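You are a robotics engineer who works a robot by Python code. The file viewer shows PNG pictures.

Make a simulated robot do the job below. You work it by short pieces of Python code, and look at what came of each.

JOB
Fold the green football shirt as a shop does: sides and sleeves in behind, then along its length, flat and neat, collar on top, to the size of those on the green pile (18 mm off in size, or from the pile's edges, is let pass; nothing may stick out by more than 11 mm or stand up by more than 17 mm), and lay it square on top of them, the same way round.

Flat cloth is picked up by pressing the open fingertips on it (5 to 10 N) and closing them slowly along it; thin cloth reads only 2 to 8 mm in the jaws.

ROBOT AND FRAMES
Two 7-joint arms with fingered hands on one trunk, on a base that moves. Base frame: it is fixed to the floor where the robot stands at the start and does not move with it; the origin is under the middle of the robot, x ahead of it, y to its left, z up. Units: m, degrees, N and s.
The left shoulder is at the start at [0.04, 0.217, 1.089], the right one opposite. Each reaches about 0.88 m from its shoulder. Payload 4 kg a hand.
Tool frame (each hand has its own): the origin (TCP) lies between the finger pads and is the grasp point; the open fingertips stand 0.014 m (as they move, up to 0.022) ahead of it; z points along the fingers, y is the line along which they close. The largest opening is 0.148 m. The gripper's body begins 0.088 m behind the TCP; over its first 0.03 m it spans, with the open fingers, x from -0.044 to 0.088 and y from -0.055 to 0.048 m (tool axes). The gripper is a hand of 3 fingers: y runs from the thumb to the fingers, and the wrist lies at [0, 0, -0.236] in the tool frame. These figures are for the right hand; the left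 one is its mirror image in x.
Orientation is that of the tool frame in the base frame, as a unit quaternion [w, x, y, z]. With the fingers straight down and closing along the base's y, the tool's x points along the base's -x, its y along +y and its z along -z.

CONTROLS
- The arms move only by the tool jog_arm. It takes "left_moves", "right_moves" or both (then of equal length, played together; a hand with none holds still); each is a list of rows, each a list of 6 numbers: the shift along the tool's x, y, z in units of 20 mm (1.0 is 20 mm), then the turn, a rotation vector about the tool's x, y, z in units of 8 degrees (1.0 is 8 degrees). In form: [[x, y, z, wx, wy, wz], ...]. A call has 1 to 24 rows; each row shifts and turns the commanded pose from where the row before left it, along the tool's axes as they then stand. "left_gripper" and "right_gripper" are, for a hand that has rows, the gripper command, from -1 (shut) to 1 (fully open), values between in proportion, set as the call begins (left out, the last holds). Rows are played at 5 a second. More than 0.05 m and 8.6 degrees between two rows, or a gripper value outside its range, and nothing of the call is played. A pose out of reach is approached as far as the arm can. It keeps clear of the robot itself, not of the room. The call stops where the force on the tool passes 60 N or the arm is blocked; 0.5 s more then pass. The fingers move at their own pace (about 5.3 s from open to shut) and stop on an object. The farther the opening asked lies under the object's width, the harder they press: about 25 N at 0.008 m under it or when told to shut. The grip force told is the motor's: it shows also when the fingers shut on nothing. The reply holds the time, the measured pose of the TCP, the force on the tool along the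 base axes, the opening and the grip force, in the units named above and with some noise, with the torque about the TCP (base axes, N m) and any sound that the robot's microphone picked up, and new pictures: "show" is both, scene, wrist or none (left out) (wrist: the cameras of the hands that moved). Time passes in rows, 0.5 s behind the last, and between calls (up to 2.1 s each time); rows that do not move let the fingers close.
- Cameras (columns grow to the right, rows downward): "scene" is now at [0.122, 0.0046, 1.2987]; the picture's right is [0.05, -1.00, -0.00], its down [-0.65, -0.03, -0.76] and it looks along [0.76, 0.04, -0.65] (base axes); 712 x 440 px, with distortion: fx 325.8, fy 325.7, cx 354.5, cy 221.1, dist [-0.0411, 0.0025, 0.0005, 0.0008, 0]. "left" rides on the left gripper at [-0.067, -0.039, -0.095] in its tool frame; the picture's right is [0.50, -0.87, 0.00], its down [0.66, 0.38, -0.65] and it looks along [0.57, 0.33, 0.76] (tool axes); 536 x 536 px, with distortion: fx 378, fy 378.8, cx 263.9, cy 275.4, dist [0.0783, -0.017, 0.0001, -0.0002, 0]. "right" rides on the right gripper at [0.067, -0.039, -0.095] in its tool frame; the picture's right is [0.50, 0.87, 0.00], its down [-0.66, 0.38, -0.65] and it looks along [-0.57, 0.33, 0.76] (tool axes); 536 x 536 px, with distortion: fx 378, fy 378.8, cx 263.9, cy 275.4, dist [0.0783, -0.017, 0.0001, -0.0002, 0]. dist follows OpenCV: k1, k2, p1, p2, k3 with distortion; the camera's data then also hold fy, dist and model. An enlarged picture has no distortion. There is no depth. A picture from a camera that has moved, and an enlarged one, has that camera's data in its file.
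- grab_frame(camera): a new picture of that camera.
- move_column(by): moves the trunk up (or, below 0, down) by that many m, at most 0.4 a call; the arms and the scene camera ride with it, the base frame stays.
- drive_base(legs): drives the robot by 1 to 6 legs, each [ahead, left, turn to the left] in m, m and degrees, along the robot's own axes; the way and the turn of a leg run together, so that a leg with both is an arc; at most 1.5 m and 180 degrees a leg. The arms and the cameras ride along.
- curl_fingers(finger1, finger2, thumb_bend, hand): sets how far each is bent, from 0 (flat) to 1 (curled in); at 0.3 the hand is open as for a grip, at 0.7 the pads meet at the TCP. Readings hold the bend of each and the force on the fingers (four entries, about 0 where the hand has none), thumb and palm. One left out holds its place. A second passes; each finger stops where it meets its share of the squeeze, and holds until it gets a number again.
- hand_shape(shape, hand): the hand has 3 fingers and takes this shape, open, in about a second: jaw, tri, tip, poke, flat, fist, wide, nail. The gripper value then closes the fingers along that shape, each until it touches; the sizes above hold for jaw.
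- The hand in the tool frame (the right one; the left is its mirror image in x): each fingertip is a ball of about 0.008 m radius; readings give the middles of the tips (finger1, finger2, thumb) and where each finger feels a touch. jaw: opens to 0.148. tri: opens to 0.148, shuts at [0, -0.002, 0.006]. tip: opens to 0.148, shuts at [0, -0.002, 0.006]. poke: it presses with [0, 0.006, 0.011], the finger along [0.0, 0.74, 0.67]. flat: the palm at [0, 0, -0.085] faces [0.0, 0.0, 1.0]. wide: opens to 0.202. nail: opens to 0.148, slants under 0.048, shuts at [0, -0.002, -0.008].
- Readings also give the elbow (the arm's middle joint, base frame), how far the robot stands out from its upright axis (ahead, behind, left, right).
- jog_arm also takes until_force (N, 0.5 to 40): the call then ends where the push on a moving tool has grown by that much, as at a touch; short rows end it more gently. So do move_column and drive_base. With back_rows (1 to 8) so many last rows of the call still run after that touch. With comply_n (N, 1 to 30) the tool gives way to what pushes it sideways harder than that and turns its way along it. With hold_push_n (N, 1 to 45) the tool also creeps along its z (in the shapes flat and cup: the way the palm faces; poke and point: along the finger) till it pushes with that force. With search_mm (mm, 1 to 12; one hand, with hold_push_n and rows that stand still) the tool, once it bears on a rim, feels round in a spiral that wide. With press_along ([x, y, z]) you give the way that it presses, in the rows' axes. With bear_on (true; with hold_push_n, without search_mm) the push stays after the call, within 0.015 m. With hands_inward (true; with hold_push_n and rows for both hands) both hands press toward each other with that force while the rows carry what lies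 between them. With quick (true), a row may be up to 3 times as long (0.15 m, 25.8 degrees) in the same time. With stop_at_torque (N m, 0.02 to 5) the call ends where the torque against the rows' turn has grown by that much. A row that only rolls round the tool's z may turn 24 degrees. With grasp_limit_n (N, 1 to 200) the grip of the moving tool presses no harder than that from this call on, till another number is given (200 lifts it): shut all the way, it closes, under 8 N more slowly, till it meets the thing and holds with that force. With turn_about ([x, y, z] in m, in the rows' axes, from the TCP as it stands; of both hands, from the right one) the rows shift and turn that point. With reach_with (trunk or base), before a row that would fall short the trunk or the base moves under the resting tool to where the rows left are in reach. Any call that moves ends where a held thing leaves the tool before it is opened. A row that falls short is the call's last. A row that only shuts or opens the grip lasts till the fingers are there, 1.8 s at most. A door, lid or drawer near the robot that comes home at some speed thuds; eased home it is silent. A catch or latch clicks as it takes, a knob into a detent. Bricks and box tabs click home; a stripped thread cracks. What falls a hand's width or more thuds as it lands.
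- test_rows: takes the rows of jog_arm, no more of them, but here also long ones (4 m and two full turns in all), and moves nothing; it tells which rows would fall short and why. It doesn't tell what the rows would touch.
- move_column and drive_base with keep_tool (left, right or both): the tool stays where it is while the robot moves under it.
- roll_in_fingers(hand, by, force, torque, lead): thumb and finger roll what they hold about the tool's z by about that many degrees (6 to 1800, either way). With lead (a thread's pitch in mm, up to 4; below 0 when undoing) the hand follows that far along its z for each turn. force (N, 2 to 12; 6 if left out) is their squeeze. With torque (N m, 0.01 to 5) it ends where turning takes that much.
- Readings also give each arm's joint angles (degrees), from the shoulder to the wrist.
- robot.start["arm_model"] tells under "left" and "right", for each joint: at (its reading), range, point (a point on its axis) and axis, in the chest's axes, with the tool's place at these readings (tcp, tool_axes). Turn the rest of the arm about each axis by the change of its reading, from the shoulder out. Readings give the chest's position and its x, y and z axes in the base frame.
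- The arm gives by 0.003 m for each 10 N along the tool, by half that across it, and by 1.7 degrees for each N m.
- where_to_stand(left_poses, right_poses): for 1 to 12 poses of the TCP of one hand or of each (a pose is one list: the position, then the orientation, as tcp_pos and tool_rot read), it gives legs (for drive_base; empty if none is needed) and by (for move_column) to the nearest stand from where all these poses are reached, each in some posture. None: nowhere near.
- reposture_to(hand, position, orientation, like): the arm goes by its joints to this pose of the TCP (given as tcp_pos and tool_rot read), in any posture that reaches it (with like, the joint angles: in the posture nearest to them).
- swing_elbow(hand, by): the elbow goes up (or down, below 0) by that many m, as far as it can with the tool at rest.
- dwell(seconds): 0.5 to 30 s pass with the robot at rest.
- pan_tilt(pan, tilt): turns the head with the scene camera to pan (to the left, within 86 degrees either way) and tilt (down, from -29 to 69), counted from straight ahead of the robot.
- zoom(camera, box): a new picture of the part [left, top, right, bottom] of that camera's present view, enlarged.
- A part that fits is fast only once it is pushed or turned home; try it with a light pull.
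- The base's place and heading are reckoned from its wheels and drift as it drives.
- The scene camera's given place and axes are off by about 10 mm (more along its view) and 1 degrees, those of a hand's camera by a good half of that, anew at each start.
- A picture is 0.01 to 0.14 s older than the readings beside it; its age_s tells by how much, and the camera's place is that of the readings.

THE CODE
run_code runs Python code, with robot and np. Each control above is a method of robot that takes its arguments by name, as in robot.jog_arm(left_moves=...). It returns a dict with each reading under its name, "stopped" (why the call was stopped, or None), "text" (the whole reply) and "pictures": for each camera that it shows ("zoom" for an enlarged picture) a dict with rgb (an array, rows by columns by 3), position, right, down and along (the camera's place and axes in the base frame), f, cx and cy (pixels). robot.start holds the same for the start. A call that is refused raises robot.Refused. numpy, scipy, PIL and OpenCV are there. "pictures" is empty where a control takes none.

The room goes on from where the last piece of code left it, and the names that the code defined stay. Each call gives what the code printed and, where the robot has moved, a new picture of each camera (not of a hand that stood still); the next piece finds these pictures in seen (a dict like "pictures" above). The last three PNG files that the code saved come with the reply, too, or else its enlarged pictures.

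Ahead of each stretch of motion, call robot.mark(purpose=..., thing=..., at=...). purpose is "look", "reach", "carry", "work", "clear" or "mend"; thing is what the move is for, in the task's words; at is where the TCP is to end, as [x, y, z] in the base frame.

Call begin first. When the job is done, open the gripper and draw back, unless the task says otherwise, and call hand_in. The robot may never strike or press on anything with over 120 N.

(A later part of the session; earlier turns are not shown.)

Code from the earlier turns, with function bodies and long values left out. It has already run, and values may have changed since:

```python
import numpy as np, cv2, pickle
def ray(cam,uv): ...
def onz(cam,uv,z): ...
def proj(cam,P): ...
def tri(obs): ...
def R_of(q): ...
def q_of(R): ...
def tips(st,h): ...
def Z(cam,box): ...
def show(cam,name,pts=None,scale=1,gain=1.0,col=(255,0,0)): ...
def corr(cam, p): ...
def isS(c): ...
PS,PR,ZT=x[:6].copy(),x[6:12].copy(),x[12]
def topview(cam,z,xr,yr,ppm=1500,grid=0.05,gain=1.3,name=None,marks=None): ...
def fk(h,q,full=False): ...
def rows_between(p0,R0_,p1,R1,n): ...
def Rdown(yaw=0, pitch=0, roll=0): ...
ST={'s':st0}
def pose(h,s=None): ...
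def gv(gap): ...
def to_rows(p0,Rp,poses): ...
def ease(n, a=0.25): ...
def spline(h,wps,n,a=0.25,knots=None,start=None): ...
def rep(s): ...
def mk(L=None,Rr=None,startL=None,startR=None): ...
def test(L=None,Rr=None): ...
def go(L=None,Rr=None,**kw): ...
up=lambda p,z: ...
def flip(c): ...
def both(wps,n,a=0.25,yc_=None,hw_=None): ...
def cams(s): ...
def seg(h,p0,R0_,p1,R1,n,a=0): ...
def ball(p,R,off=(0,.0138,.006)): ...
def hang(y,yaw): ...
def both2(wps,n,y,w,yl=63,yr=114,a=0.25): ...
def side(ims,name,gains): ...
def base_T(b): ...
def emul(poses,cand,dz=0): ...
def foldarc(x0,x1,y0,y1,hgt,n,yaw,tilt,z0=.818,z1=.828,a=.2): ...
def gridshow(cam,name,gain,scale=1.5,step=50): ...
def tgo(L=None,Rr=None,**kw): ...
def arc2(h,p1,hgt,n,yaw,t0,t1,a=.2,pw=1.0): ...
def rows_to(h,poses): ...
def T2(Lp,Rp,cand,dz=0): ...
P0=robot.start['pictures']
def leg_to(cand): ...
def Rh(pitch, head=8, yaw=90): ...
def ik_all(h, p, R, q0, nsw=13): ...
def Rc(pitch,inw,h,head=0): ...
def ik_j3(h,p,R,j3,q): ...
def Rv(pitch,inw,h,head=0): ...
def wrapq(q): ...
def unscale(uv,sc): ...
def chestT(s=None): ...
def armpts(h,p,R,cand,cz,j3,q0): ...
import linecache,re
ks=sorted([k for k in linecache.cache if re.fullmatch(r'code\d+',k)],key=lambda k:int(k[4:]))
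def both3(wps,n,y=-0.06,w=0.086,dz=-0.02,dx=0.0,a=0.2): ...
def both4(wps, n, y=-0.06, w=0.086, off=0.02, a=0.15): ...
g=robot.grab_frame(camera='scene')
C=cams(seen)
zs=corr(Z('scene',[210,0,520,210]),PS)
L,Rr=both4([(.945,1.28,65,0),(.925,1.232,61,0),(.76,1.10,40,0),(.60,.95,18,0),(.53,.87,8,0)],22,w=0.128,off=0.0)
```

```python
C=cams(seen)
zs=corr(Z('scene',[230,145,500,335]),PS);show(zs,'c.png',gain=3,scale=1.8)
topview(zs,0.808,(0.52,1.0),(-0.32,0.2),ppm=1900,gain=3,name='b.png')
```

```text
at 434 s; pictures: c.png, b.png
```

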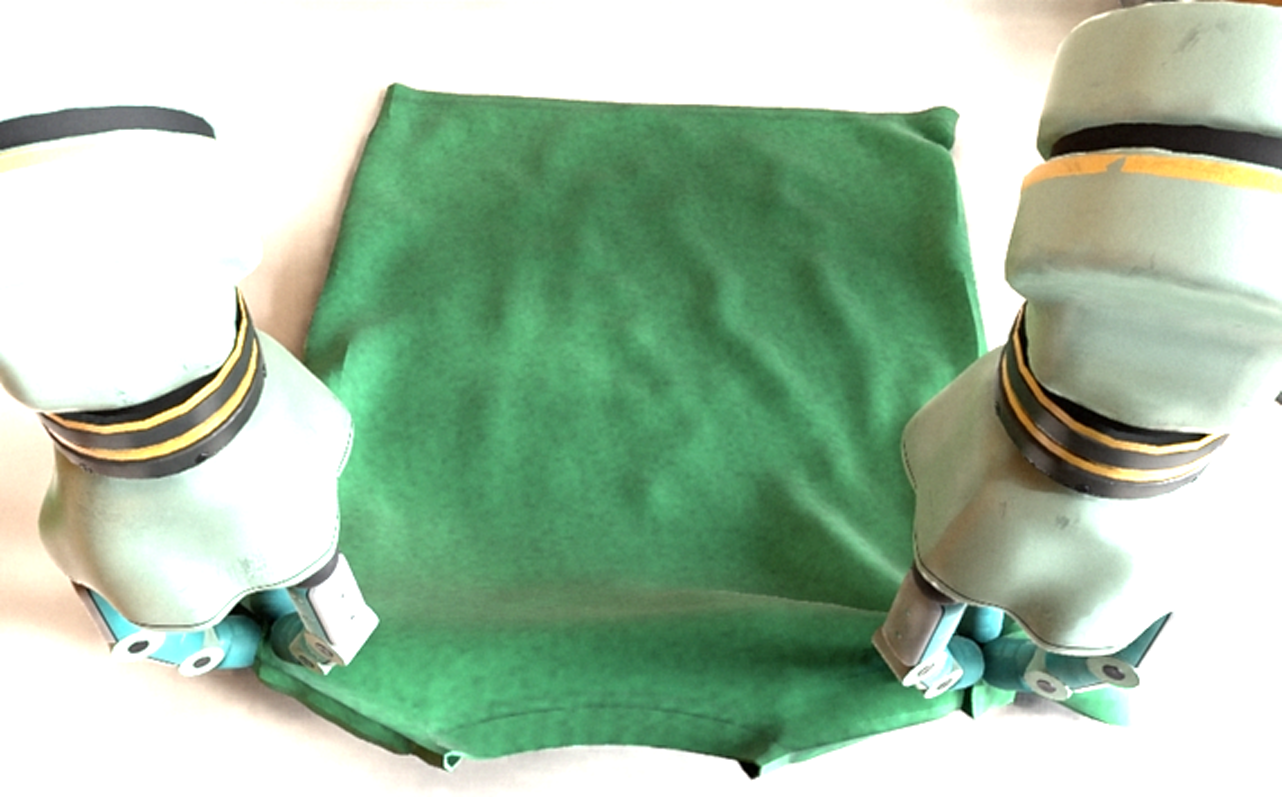

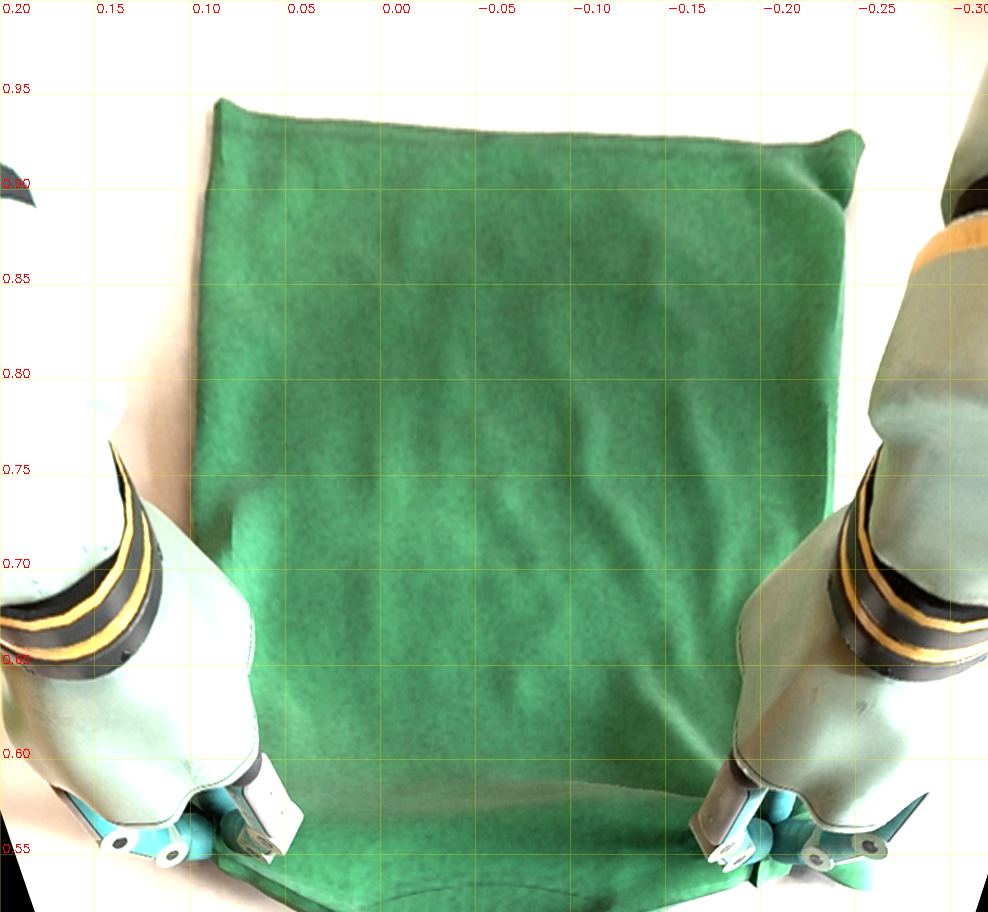

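```python
robot.mark(purpose='mend',thing='lay the shirt flat, face down',at=[0.503,0.068,0.821])
L=spline('left',[(np.array([0.513,0.066,0.842]),Rdown(90,3)),(np.array([0.503,0.064,0.821]),Rdown(90,0))],7)
Rr=spline('right',[(np.array([0.517,-0.192,0.842]),Rdown(90,3)),(np.array([0.510,-0.194,0.821]),Rdown(90,0))],7)
s=tgo(L,Rr)
robot.mark(purpose='clear',thing="the shirt's shoulders",at=[0.57,0.22,0.905])
out={}
for h,sg in(('left',1),('right',-1)):
    p,R=pose(h);p1=p+[0,sg*.010,0]
    out[h]=seg(h,p,R,p1,Rdown(90),6)+spline(h,[(p1+[.004,sg*.008,.05],Rdown(90)),(np.array([.57,-.06+sg*.28,.905]),Rdown(90))],12,start=(p1,Rdown(90)))
s=tgo(out['left'],out['right'],left_gripper=gv(.03),right_gripper=gv(.03))
```

```text
t 435.9 stopped None base [0.1626, -0.0587, 0.8] chest z 1.0891
left [0.5033, 0.0639, 0.8208] z [-0. -0. -1.] y [-1.  0.  0.] F [0.5, -1.2, 0.7] gap 0.0 gf 24.4 ff [0.0, 0.0, 0.1, 0.1, 0.0, 0.1] q [94.6, 33.5, -102.8, 134.6, -123.5, 95.7, 71.6] elb [0.519, 0.339, 1.109]
right [0.5104, -0.194, 0.8214] z [ 0. -0. -1.] y [-1.  0. -0.] F [0.7, 0.1, 0.6] gap 0.0 gf 25.5 ff [0.0, 0.0, 0.0, 0.0, 0.0, 0.0] q [97.5, 36.5, -106.3, 135.0, -122.2, 92.6, 71.4] elb [0.516, -0.466, 1.122]
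t 440.8 stopped None base [0.1626, -0.0587, 0.8] chest z 1.0895
left [0.5707, 0.2193, 0.9052] z [ 0.  0. -1.] y [-1.  0. -0.] F [0.1, -1.1, 0.3] gap 0.0294 gf 0.1 ff [0.0, 0.0, 0.0, 0.0, 0.0, 0.0] q [109.8, 57.0, -105.3, 121.7, -112.8, 103.5, 29.9] elb [0.411, 0.451, 1.159]
right [0.57, -0.3405, 0.905] z [-0. -0. -1.] y [-1. -0.  0.] F [0.6, 0.5, 0.4] gap 0.0294 gf 0.1 ff [0.0, 0.0, 0.1, 0.1, 0.1, 0.0] q [113.8, 58.5, -110.3, 122.3, -110.7, 101.0, 30.2] elb [0.409, -0.57, 1.168]
at 441 s; pictures: scene, right, left
```

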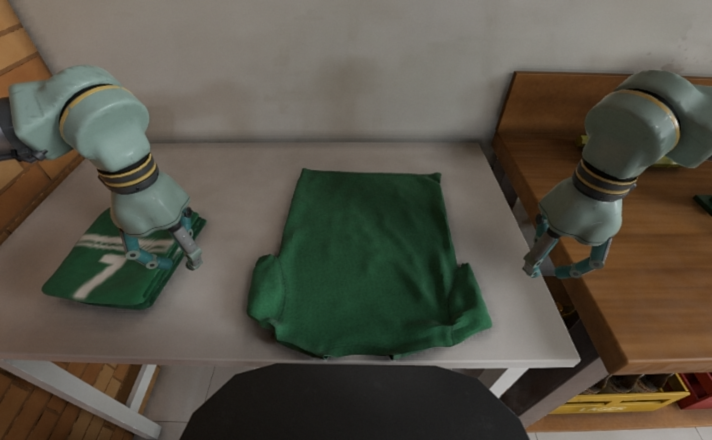

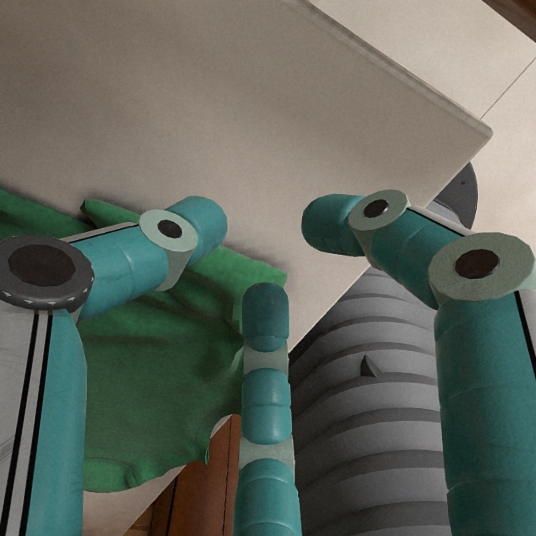

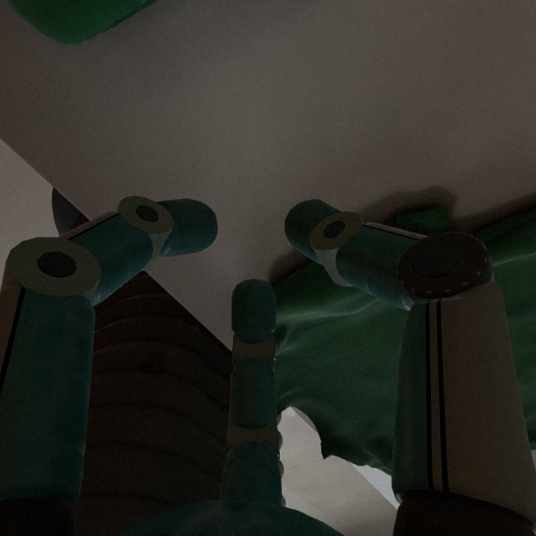

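```python
C=cams(seen)
zs=corr(Z('scene',[180,155,560,380]),PS);show(zs,'a.png',gain=3,scale=1.9)
topview(zs,0.808,(0.42,0.96),(-0.38,0.26),ppm=1800,gain=3,name='b.png')
```

```text
at 441 s; pictures: a.png, b.png
```

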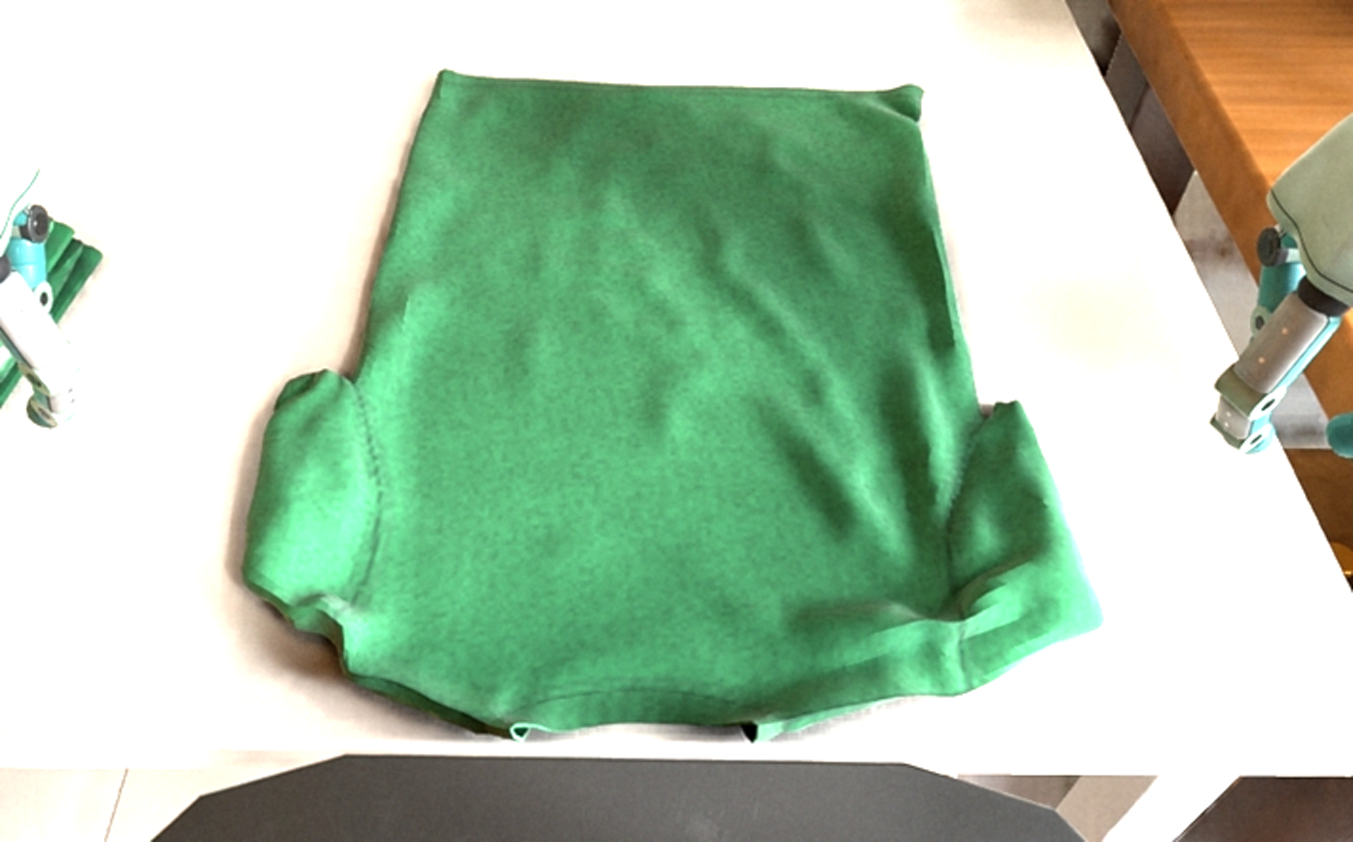

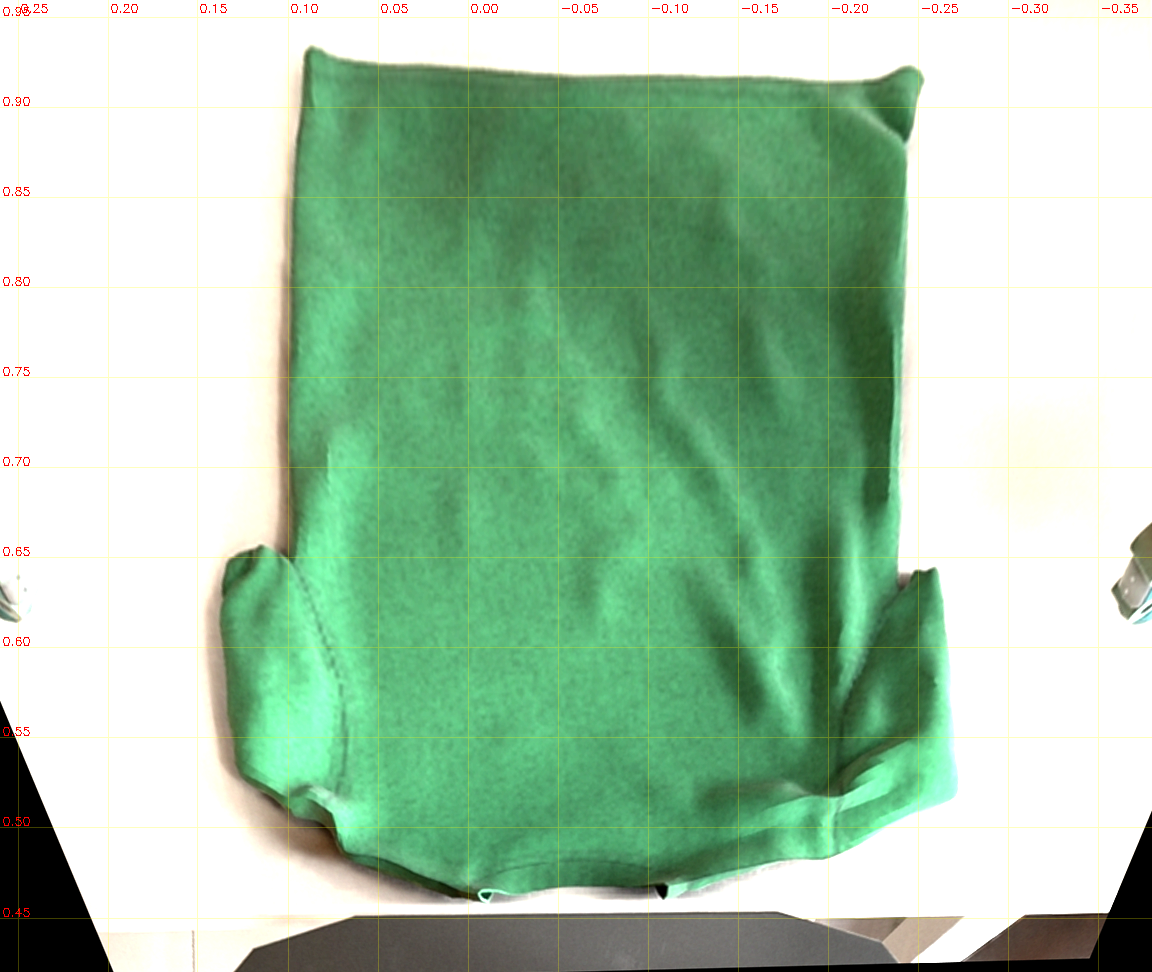

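```python
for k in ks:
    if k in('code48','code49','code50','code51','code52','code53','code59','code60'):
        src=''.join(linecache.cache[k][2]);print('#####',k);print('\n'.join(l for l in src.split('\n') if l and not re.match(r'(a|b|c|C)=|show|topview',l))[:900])
def T3(Lp,Rp,cand):
    t=T2(Lp,Rp,cand).split('left fingertips')[0]
    return re.sub(r'; (no clear|it does|the last pose|another|with reach)[^)]*','',t).replace('\n',' | ')
for cand in [(0.195,-0.13,32),(0.195,-0.09,32),(0.195,-0.06,28),(0.195,-0.09,38),(0.195,-0.04,24)]:
  for xf in (0.87,0.885):
    Lp=[(np.array([0.56,0.16,0.90]),Rdown(111)),(np.array([0.555,0.118,0.815]),Rdown(111)),(np.array([0.553,0.04,0.86]),Rdown(111)),(np.array([0.55,-0.04,0.83]),Rdown(111))]
    Rp=[(np.array([0.76,-0.1,0.90]),Rdown(140)),(np.array([xf,0.08,0.814]),Rdown(178)),(np.array([xf,0.03,0.845]),Rdown(178,0,22)),(np.array([xf,-0.03,0.826]),Rdown(178,0,45))]
    print(cand,xf,T3(Lp,Rp,cand))
```

```text
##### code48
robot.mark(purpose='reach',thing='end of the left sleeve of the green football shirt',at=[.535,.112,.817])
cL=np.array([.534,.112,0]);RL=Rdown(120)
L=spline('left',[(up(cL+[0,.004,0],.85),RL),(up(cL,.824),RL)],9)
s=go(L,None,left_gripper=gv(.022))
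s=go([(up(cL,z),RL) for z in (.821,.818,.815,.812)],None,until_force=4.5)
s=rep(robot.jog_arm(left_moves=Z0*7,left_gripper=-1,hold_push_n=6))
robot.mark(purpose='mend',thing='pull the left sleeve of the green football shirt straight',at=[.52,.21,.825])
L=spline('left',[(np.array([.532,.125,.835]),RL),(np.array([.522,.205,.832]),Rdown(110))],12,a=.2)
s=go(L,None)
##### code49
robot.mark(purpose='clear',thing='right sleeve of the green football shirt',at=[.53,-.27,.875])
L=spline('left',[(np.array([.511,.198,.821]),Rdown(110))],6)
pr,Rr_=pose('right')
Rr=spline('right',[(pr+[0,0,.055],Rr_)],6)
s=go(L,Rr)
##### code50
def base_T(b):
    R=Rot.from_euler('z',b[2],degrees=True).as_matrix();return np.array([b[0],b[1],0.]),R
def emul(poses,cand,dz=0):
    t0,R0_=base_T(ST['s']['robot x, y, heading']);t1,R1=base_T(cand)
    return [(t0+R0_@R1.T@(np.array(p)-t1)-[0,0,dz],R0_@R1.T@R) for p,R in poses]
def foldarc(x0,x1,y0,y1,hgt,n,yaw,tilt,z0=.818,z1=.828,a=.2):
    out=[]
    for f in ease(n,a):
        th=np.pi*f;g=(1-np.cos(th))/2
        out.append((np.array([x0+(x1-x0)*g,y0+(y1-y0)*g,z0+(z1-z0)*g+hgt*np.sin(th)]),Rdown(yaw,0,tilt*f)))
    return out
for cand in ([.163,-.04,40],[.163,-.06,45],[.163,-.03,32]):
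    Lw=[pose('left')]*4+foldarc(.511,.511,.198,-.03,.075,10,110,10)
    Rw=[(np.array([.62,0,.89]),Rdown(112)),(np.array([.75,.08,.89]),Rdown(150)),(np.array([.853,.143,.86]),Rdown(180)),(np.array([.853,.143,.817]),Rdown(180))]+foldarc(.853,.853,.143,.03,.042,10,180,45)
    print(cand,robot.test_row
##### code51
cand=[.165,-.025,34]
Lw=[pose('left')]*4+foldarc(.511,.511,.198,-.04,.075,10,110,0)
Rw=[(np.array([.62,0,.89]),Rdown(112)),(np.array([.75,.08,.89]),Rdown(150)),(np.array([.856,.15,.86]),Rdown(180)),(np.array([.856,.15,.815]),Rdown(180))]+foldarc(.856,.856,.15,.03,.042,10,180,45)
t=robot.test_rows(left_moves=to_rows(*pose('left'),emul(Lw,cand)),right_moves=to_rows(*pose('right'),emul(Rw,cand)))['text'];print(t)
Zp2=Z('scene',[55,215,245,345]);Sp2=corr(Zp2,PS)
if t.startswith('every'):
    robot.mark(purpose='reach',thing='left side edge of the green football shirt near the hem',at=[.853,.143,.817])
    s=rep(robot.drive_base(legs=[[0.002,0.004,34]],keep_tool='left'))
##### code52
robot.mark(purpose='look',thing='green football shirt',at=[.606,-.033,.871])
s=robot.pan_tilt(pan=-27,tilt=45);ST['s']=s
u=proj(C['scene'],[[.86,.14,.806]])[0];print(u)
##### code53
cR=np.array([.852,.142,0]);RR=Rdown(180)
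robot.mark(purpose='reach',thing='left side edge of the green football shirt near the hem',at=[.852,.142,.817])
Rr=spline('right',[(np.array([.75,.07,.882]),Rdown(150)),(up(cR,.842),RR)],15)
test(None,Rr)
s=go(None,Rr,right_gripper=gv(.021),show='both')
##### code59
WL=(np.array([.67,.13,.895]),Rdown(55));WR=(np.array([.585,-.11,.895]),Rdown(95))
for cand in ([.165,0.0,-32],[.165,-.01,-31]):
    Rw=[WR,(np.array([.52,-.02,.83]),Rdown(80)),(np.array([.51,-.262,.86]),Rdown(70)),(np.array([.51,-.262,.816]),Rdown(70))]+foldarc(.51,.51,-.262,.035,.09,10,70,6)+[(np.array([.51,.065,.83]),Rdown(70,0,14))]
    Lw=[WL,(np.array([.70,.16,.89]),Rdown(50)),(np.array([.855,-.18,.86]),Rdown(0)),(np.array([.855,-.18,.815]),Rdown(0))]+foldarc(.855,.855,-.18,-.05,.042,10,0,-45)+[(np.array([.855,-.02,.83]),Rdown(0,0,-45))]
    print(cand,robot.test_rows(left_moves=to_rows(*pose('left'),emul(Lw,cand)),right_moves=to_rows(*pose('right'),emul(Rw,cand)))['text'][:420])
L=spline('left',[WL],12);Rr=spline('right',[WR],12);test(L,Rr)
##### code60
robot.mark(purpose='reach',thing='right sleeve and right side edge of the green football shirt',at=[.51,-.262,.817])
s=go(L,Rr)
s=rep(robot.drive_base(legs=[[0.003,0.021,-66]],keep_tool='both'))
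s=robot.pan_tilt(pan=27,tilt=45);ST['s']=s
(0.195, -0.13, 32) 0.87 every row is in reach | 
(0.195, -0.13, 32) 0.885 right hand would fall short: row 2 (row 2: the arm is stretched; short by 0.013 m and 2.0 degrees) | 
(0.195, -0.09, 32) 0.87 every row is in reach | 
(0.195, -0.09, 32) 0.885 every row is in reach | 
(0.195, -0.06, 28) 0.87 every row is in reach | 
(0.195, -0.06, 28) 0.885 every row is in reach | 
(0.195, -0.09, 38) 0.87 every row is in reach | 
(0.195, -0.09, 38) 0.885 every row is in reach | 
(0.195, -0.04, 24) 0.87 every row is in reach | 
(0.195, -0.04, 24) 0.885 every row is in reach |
at 441 s; pictures: scene
```

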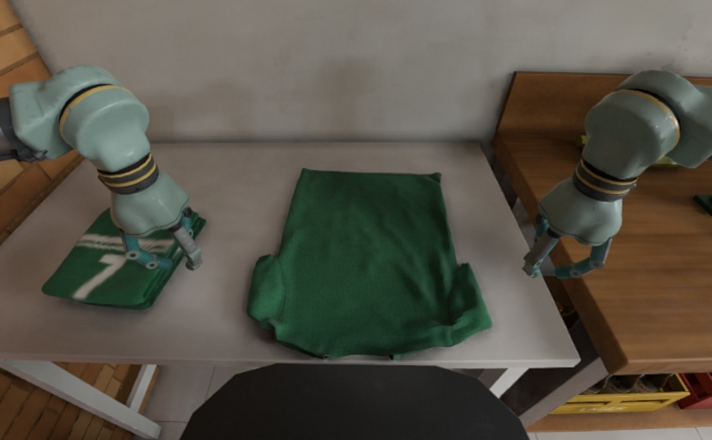

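```python
c=P0['left']
for z in (0.24,0.28,0.32):
    rim=np.array([onz(c,unscale(uv,1.6),z)[0] for uv in [(470,240),(490,150),(540,75),(620,18),(760,10),(820,70),(520,345)]])
    col=np.array([onz(c,unscale(uv,1.6),z)[0] for uv in [(512,175),(517,148),(535,130),(660,42),(685,37),(715,42)]])
    print(z,np.hypot(rim[:,0],rim[:,1]).round(3),col[:,:2].round(3).tolist(),np.hypot(col[:,0],col[:,1]).round(3))
show(C['right'],'b.png',scale=1.6,gain=2.2,pts=np.array([[0.1626+r*np.cos(a),-0.0587+r*np.sin(a),0.79] for r in (0.2,0.25) for a in np.radians(np.arange(-90,91,10))]))
```

```text
0.24 [0.273 0.275 0.278 0.277 0.268 0.256 0.27 ] [[0.176, 0.149], [0.205, 0.129], [0.213, 0.098], [0.225, -0.074], [0.214, -0.102], [0.189, -0.133]] [0.231 0.242 0.235 0.237 0.237 0.231]
0.28 [0.276 0.283 0.288 0.285 0.269 0.248 0.257] [[0.19, 0.148], [0.217, 0.128], [0.225, 0.099], [0.236, -0.066], [0.226, -0.093], [0.202, -0.122]] [0.24  0.252 0.246 0.245 0.244 0.236]
0.32 [0.28  0.292 0.298 0.294 0.272 0.243 0.245] [[0.203, 0.146], [0.23, 0.127], [0.237, 0.1], [0.248, -0.058], [0.238, -0.083], [0.215, -0.111]] [0.25  0.263 0.257 0.255 0.252 0.243]
at 441 s; pictures: b.png
```

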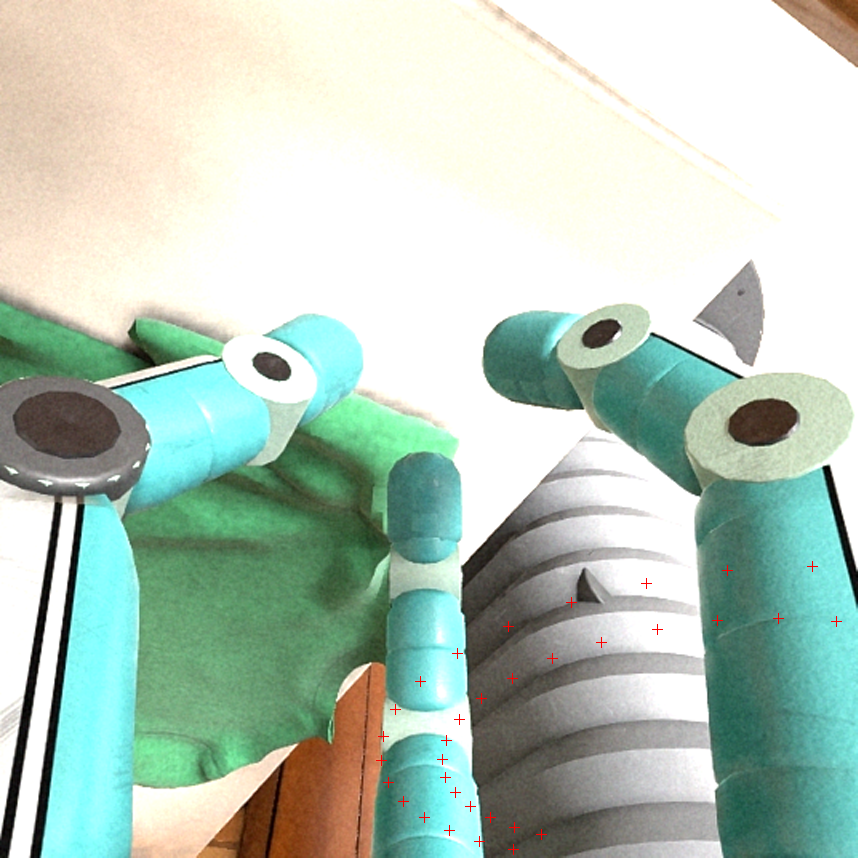

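```python
cand=(0.187,-0.055,28)
for xf in (0.875,0.885):
    Lp=[(np.array([0.56,0.16,0.90]),Rdown(111)),(np.array([0.555,0.118,0.815]),Rdown(111)),(np.array([0.553,0.04,0.86]),Rdown(111)),(np.array([0.55,-0.04,0.83]),Rdown(111))]
    Rp=[(np.array([0.76,-0.1,0.90]),Rdown(140)),(np.array([xf,0.08,0.812]),Rdown(178)),(np.array([xf,0.03,0.845]),Rdown(178,0,22)),(np.array([xf,-0.03,0.826]),Rdown(178,0,45))]
    print(cand,xf,T3(Lp,Rp,cand))
robot.mark(purpose='reach',thing='left sleeve and left side of the shirt',at=[0.555,0.118,0.817])
s=rep(robot.drive_base(legs=[leg_to(cand)],keep_tool='left'))
s=rep(robot.pan_tilt(pan=-24,tilt=45))
```

```text
(0.187, -0.055, 28) 0.875 every row is in reach | 
(0.187, -0.055, 28) 0.885 every row is in reach | 
t 445.2 stopped None base [0.1933, -0.055, 28.3] chest z 1.0892
left [0.5669, 0.2251, 0.9054] z [-0. -0. -1.] y [-1.   -0.01  0.  ] F [-0.2, -0.4, 0.1] gap 0.0294 gf 0.1 ff [0.0, 0.1, 0.0, 0.1, 0.0, 0.0] q [105.1, 22.6, -100.9, 103.3, -107.8, 98.6, 20.5] elb [0.362, 0.416, 1.176]
right [0.6799, -0.1127, 0.905] z [-0. -0. -1.] y [-0.88 -0.47  0.  ] F [0.4, 0.3, 0.1] gap 0.0294 gf 0.1 ff [0.1, 0.1, 0.0, 0.0, 0.0, 0.0] q [113.9, 58.5, -110.2, 122.3, -110.7, 101.0, 30.2] elb [0.645, -0.39, 1.168]
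t 446.5 stopped None base [0.1933, -0.055, 28.3] chest z 1.0892
left [0.5673, 0.2251, 0.9051] z [-0. -0. -1.] y [-1.   -0.01  0.  ] F [0.2, -0.3, 0.0] gap 0.0294 gf 0.1 ff [0.0, 0.1, 0.0, 0.0, 0.0, 0.1] q [105.1, 22.6, -101.0, 103.2, -107.8, 98.6, 20.5] elb [0.362, 0.416, 1.175]
right [0.6802, -0.1128, 0.9048] z [-0.  0. -1.] y [-0.88 -0.47  0.  ] F [0.4, 0.3, 0.0] gap 0.0294 gf 0.1 ff [0.0, 0.0, 0.0, 0.0, 0.0, 0.0] q [113.9, 58.5, -110.2, 122.3, -110.7, 101.0, 30.2] elb [0.645, -0.39, 1.168]
at 447 s; pictures: scene, right, left
```

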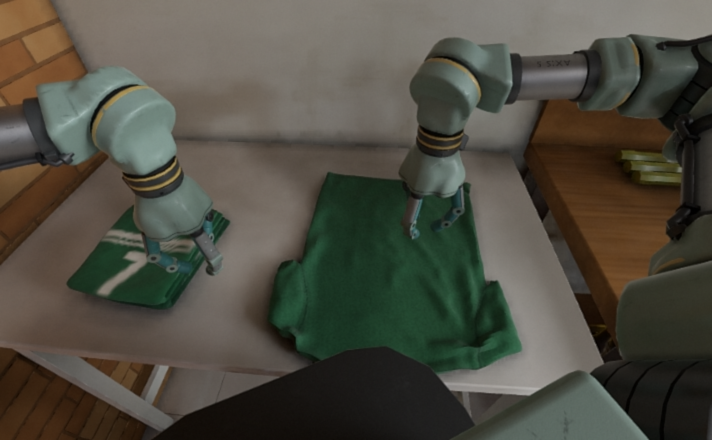

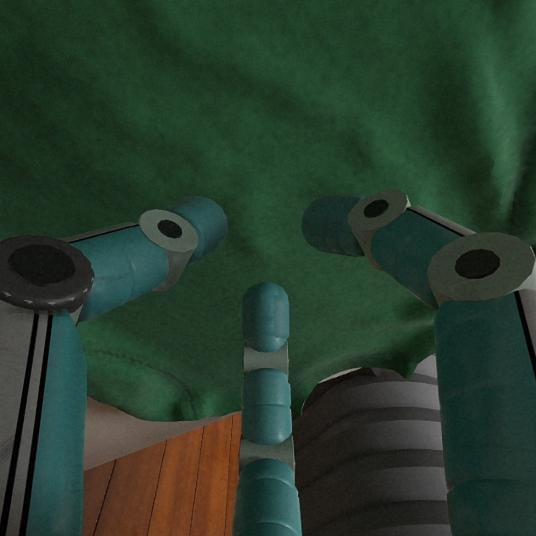

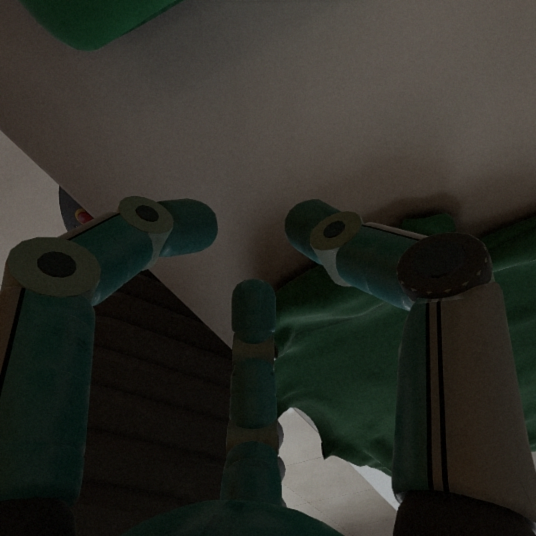

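```python
C=cams(seen)
u=proj(C['scene'],[[.93,.14,.806],[.93,-.27,.806],[.45,.17,.806],[.45,-.29,.806]]);print(u.round(0))
zs=corr(Z('scene',[190,160,560,390]),PS);show(zs,'a.png',gain=3,scale=1.9)
topview(zs,0.808,(0.42,0.96),(-0.32,0.20),ppm=1900,gain=3,name='b.png')
```

```text
[[309. 172.]
 [477. 182.]
 [225. 368.]
 [547. 400.]]
at 447 s; pictures: a.png, b.png
```

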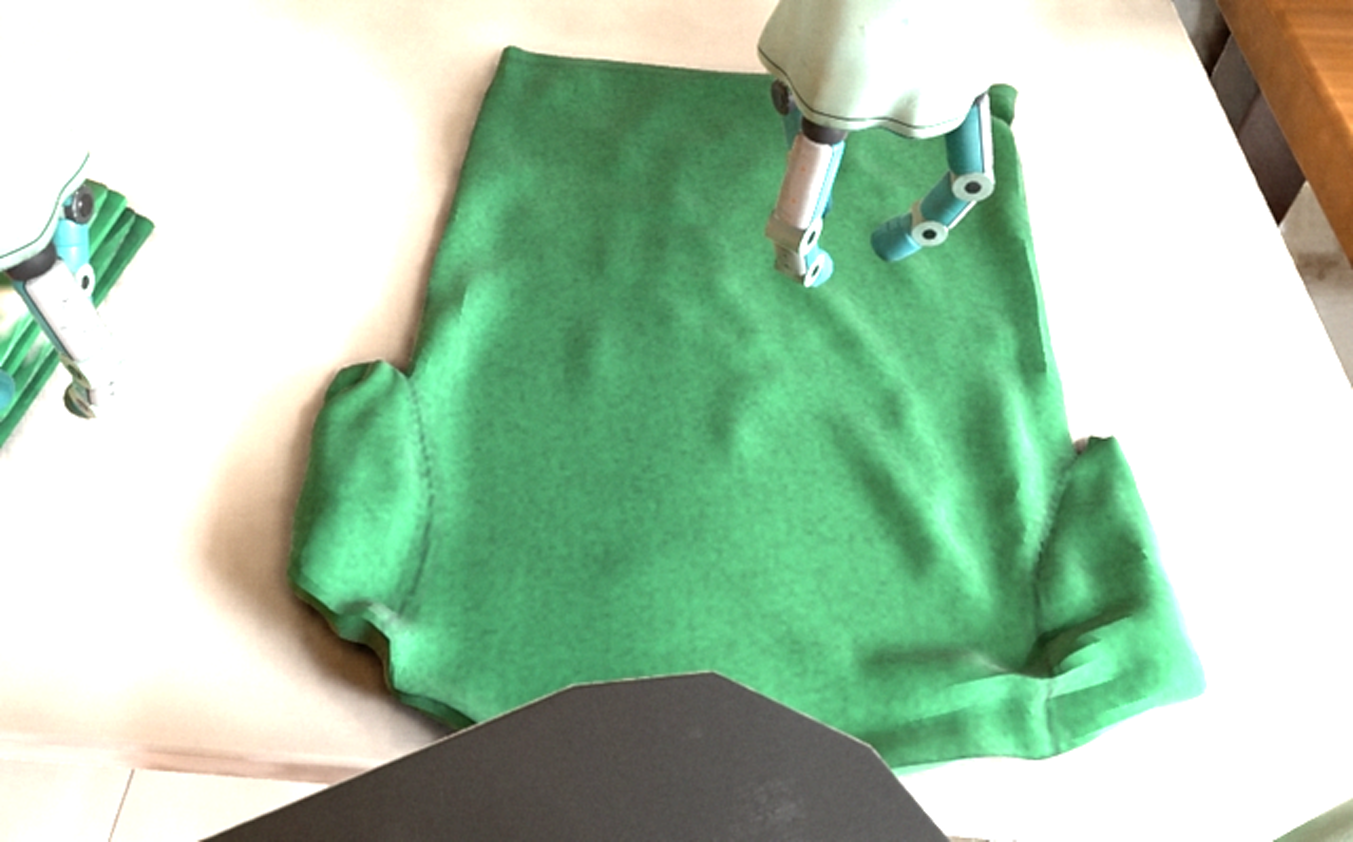

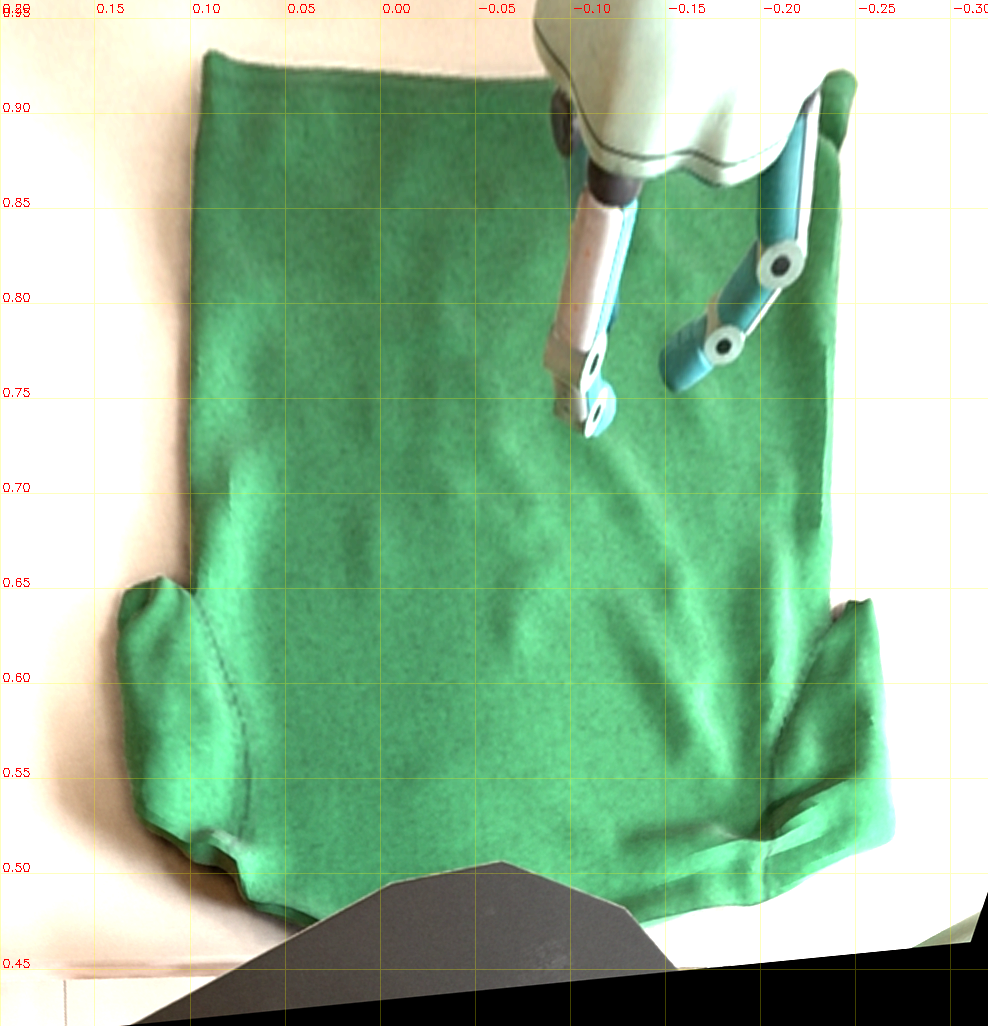

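```python
b=ST['s']['robot x, y, heading']
for yl in (111,140):
  for rl in (0,15,25,35):
    Lp=[(np.array([0.56,0.118,0.815]),Rdown(yl)),(np.array([0.557,0.04,0.865]),Rdown(yl,0,rl/2)),(np.array([0.554,-0.045,0.83]),Rdown(yl,0,rl))]
    Rp=[(np.array([0.88,0.081,0.812]),Rdown(178)),(np.array([0.878,0.03,0.85]),Rdown(178,0,22)),(np.array([0.875,-0.035,0.826]),Rdown(178,0,45))]
    print(yl,rl,T3(Lp,Rp,b))
robot.mark(purpose='reach',thing='left sleeve and left side of the shirt',at=[0.88,0.081,0.817])
L=spline('left',[(np.array([0.562,0.15,0.89]),Rdown(103)),(np.array([0.56,0.118,0.858]),Rdown(111))],15)
Rr=spline('right',[(np.array([0.81,0.01,0.888]),Rdown(158)),(np.array([0.88,0.080,0.845]),Rdown(178))],15)
s=tgo(L,Rr,right_gripper=gv(.023))
```

```text
111 0 every row is in reach | 
111 15 every row is in reach | 
111 25 left hand would fall short: row 3 (row 3: joint 2 at its end (1 is at the shoulder); short by 0.024 m and 3.0 degrees) | 
111 35 left hand would fall short: row 3 (row 3: joint 2 at its end (1 is at the shoulder); short by 0.045 m and 9.0 degrees) | 
140 0 every row is in reach | 
140 15 every row is in reach | 
140 25 left hand would fall short: row 3 (row 3: joint 2, 5 at its end (1 is at the shoulder); short by 0.02 m and 3.0 degrees) | 
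140 35 left hand would fall short: row 3 (row 3: joint 2 at its end (1 is at the shoulder); short by 0.045 m and 9.0 degrees) | 
t 450.9 stopped None base [0.1933, -0.055, 28.3] chest z 1.0892
left [0.5588, 0.1189, 0.858] z [-0. -0. -1.] y [-0.93 -0.36  0.  ] F [0.7, -0.7, 0.5] gap 0.0294 gf 0.0 ff [0.0, 0.0, 0.0, 0.1, 0.0, 0.0] q [97.6, 10.4, -97.8, 107.2, -114.7, 97.9, 58.5] elb [0.42, 0.36, 1.134]
right [0.8798, 0.0804, 0.8441] z [-0. -0. -1.] y [-0.03 -1.    0.  ] F [0.1, 0.2, 0.9] gap 0.0232 gf 0.1 ff [0.0, 0.0, 0.1, 0.0, 0.1, 0.1] q [96.1, 14.9, -113.4, 38.9, -98.9, 97.3, -68.0] elb [0.674, -0.113, 1.116]
at 451 s; pictures: scene, right, left
```

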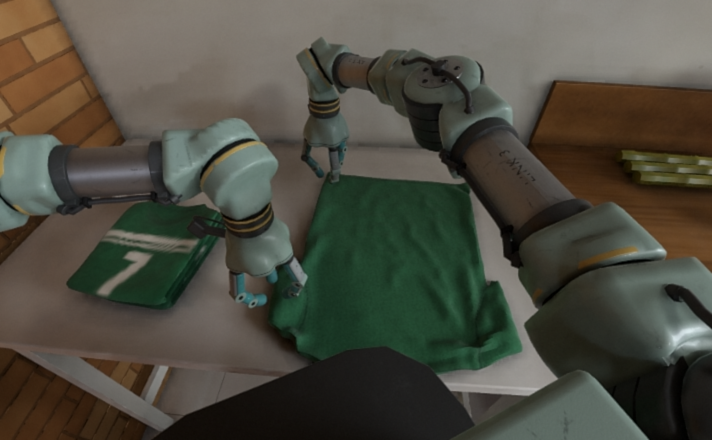

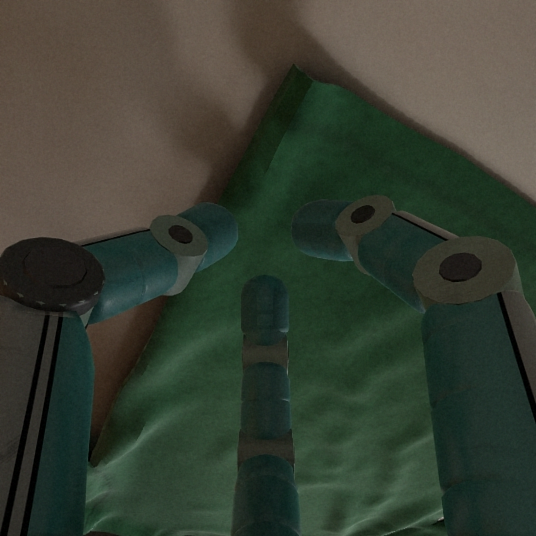

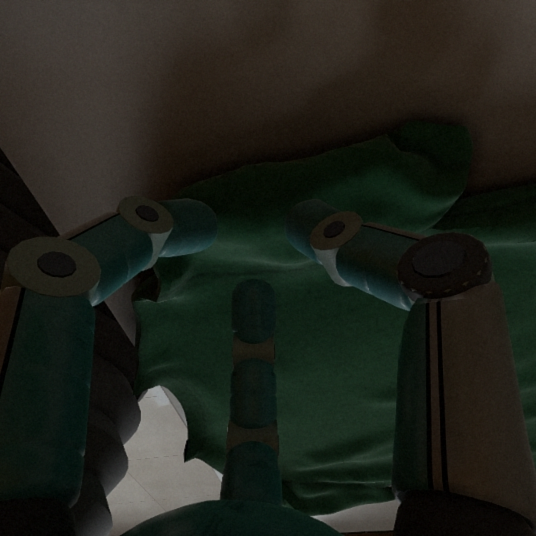

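```python
C=cams(seen);s=ST['s']
for h,n,g_,z in (('left','a.png',6,0.818),('right','b.png',2.6,0.808)):
    T=tips(s,h);P=T.copy();P[:,2]=z;print(T.round(3))
    show(C[h],n,pts=P,scale=1.7,gain=g_)
```

```text
[[0.541 0.133 0.852]
 [0.555 0.097 0.853]
 [0.58  0.127 0.852]]
[[0.897 0.071 0.838]
 [0.862 0.071 0.838]
 [0.881 0.099 0.838]]
at 451 s; pictures: a.png, b.png
```

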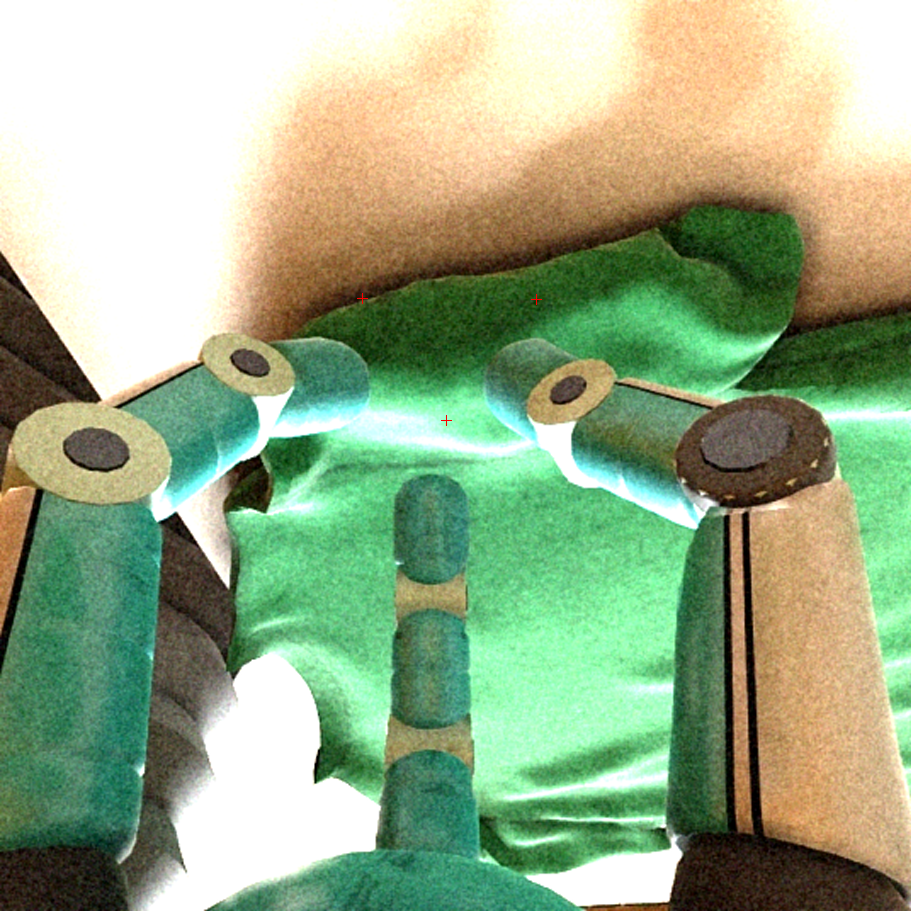

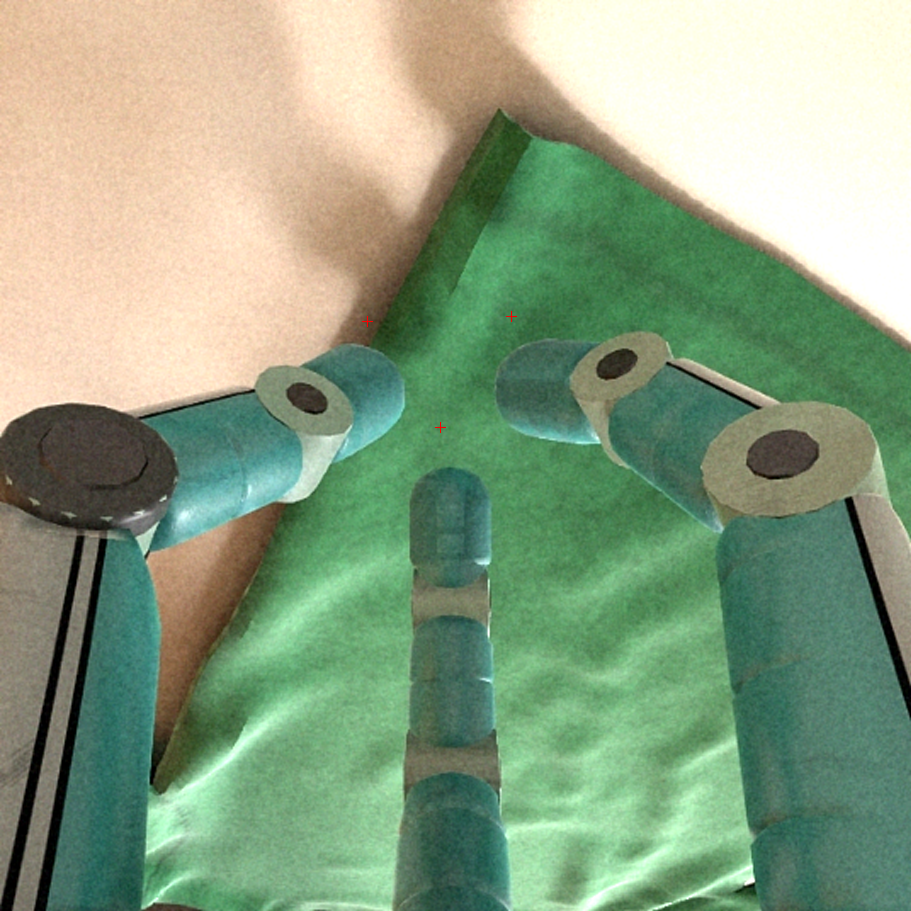

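```python
import inspect, linecache
ks=sorted([k for k in linecache.cache if k.startswith('code')],key=lambda k:int(k[4:]))
print(ks[-5:])
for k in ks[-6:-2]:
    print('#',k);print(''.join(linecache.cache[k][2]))
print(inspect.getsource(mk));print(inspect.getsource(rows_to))
P={c:robot.grab_frame(camera=c)['pictures'][c] for c in ('scene','left','right')}
C=cams(P)
show(C['scene'],'s.png',scale=2,gain=2.6)
show(C['left'],'l.png',scale=1.5,gain=5)
show(C['right'],'r.png',scale=1.5,gain=2.4)
rep(ST['s'])
```

```text
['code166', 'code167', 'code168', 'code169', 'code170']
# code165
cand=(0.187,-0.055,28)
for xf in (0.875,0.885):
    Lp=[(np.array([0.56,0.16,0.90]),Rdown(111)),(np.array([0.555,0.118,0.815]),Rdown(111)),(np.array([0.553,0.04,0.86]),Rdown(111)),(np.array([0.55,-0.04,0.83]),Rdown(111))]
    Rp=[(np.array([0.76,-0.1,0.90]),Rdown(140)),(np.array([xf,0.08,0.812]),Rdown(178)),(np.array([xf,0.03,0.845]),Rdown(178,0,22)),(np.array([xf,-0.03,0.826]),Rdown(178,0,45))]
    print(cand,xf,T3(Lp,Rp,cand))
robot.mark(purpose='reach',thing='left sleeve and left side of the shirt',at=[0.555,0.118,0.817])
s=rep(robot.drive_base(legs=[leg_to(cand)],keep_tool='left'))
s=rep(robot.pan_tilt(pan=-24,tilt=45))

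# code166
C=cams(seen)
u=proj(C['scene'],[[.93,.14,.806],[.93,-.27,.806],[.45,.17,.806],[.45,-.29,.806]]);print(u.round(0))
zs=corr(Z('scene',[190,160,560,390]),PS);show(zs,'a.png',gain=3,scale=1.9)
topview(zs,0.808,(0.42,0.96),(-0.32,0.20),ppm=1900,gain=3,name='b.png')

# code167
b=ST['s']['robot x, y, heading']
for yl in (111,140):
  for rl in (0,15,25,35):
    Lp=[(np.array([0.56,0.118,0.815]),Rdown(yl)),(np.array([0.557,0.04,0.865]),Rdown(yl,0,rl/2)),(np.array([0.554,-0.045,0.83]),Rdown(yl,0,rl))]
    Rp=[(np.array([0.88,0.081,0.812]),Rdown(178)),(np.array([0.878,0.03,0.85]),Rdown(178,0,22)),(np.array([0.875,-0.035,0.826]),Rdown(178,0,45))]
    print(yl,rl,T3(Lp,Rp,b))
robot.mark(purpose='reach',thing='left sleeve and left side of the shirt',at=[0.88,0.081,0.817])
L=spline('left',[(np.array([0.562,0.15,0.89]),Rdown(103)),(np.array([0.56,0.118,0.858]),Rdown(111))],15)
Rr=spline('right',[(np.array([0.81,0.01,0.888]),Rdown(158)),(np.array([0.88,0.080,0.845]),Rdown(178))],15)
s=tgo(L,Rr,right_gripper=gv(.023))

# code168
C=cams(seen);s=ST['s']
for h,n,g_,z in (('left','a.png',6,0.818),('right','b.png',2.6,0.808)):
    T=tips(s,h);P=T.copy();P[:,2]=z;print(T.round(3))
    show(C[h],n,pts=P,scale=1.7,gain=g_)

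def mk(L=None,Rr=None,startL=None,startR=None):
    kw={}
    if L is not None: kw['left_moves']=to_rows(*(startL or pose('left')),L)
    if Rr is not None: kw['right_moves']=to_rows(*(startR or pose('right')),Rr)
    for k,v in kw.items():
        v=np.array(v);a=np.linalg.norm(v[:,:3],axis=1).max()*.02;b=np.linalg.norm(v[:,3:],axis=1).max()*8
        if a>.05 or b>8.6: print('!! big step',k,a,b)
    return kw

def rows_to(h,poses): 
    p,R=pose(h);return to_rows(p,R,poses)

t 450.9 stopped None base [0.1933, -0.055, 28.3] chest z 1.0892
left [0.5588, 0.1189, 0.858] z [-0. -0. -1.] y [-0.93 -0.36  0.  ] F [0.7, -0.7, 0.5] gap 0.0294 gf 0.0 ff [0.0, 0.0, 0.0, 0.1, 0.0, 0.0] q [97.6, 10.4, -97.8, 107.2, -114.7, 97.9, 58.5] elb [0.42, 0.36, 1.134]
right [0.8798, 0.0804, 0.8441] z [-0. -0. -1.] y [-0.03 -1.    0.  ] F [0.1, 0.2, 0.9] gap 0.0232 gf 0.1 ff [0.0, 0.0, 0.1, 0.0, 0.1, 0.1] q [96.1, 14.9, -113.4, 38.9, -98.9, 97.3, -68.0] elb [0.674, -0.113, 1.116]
at 451 s; pictures: s.png, l.png, r.png
```

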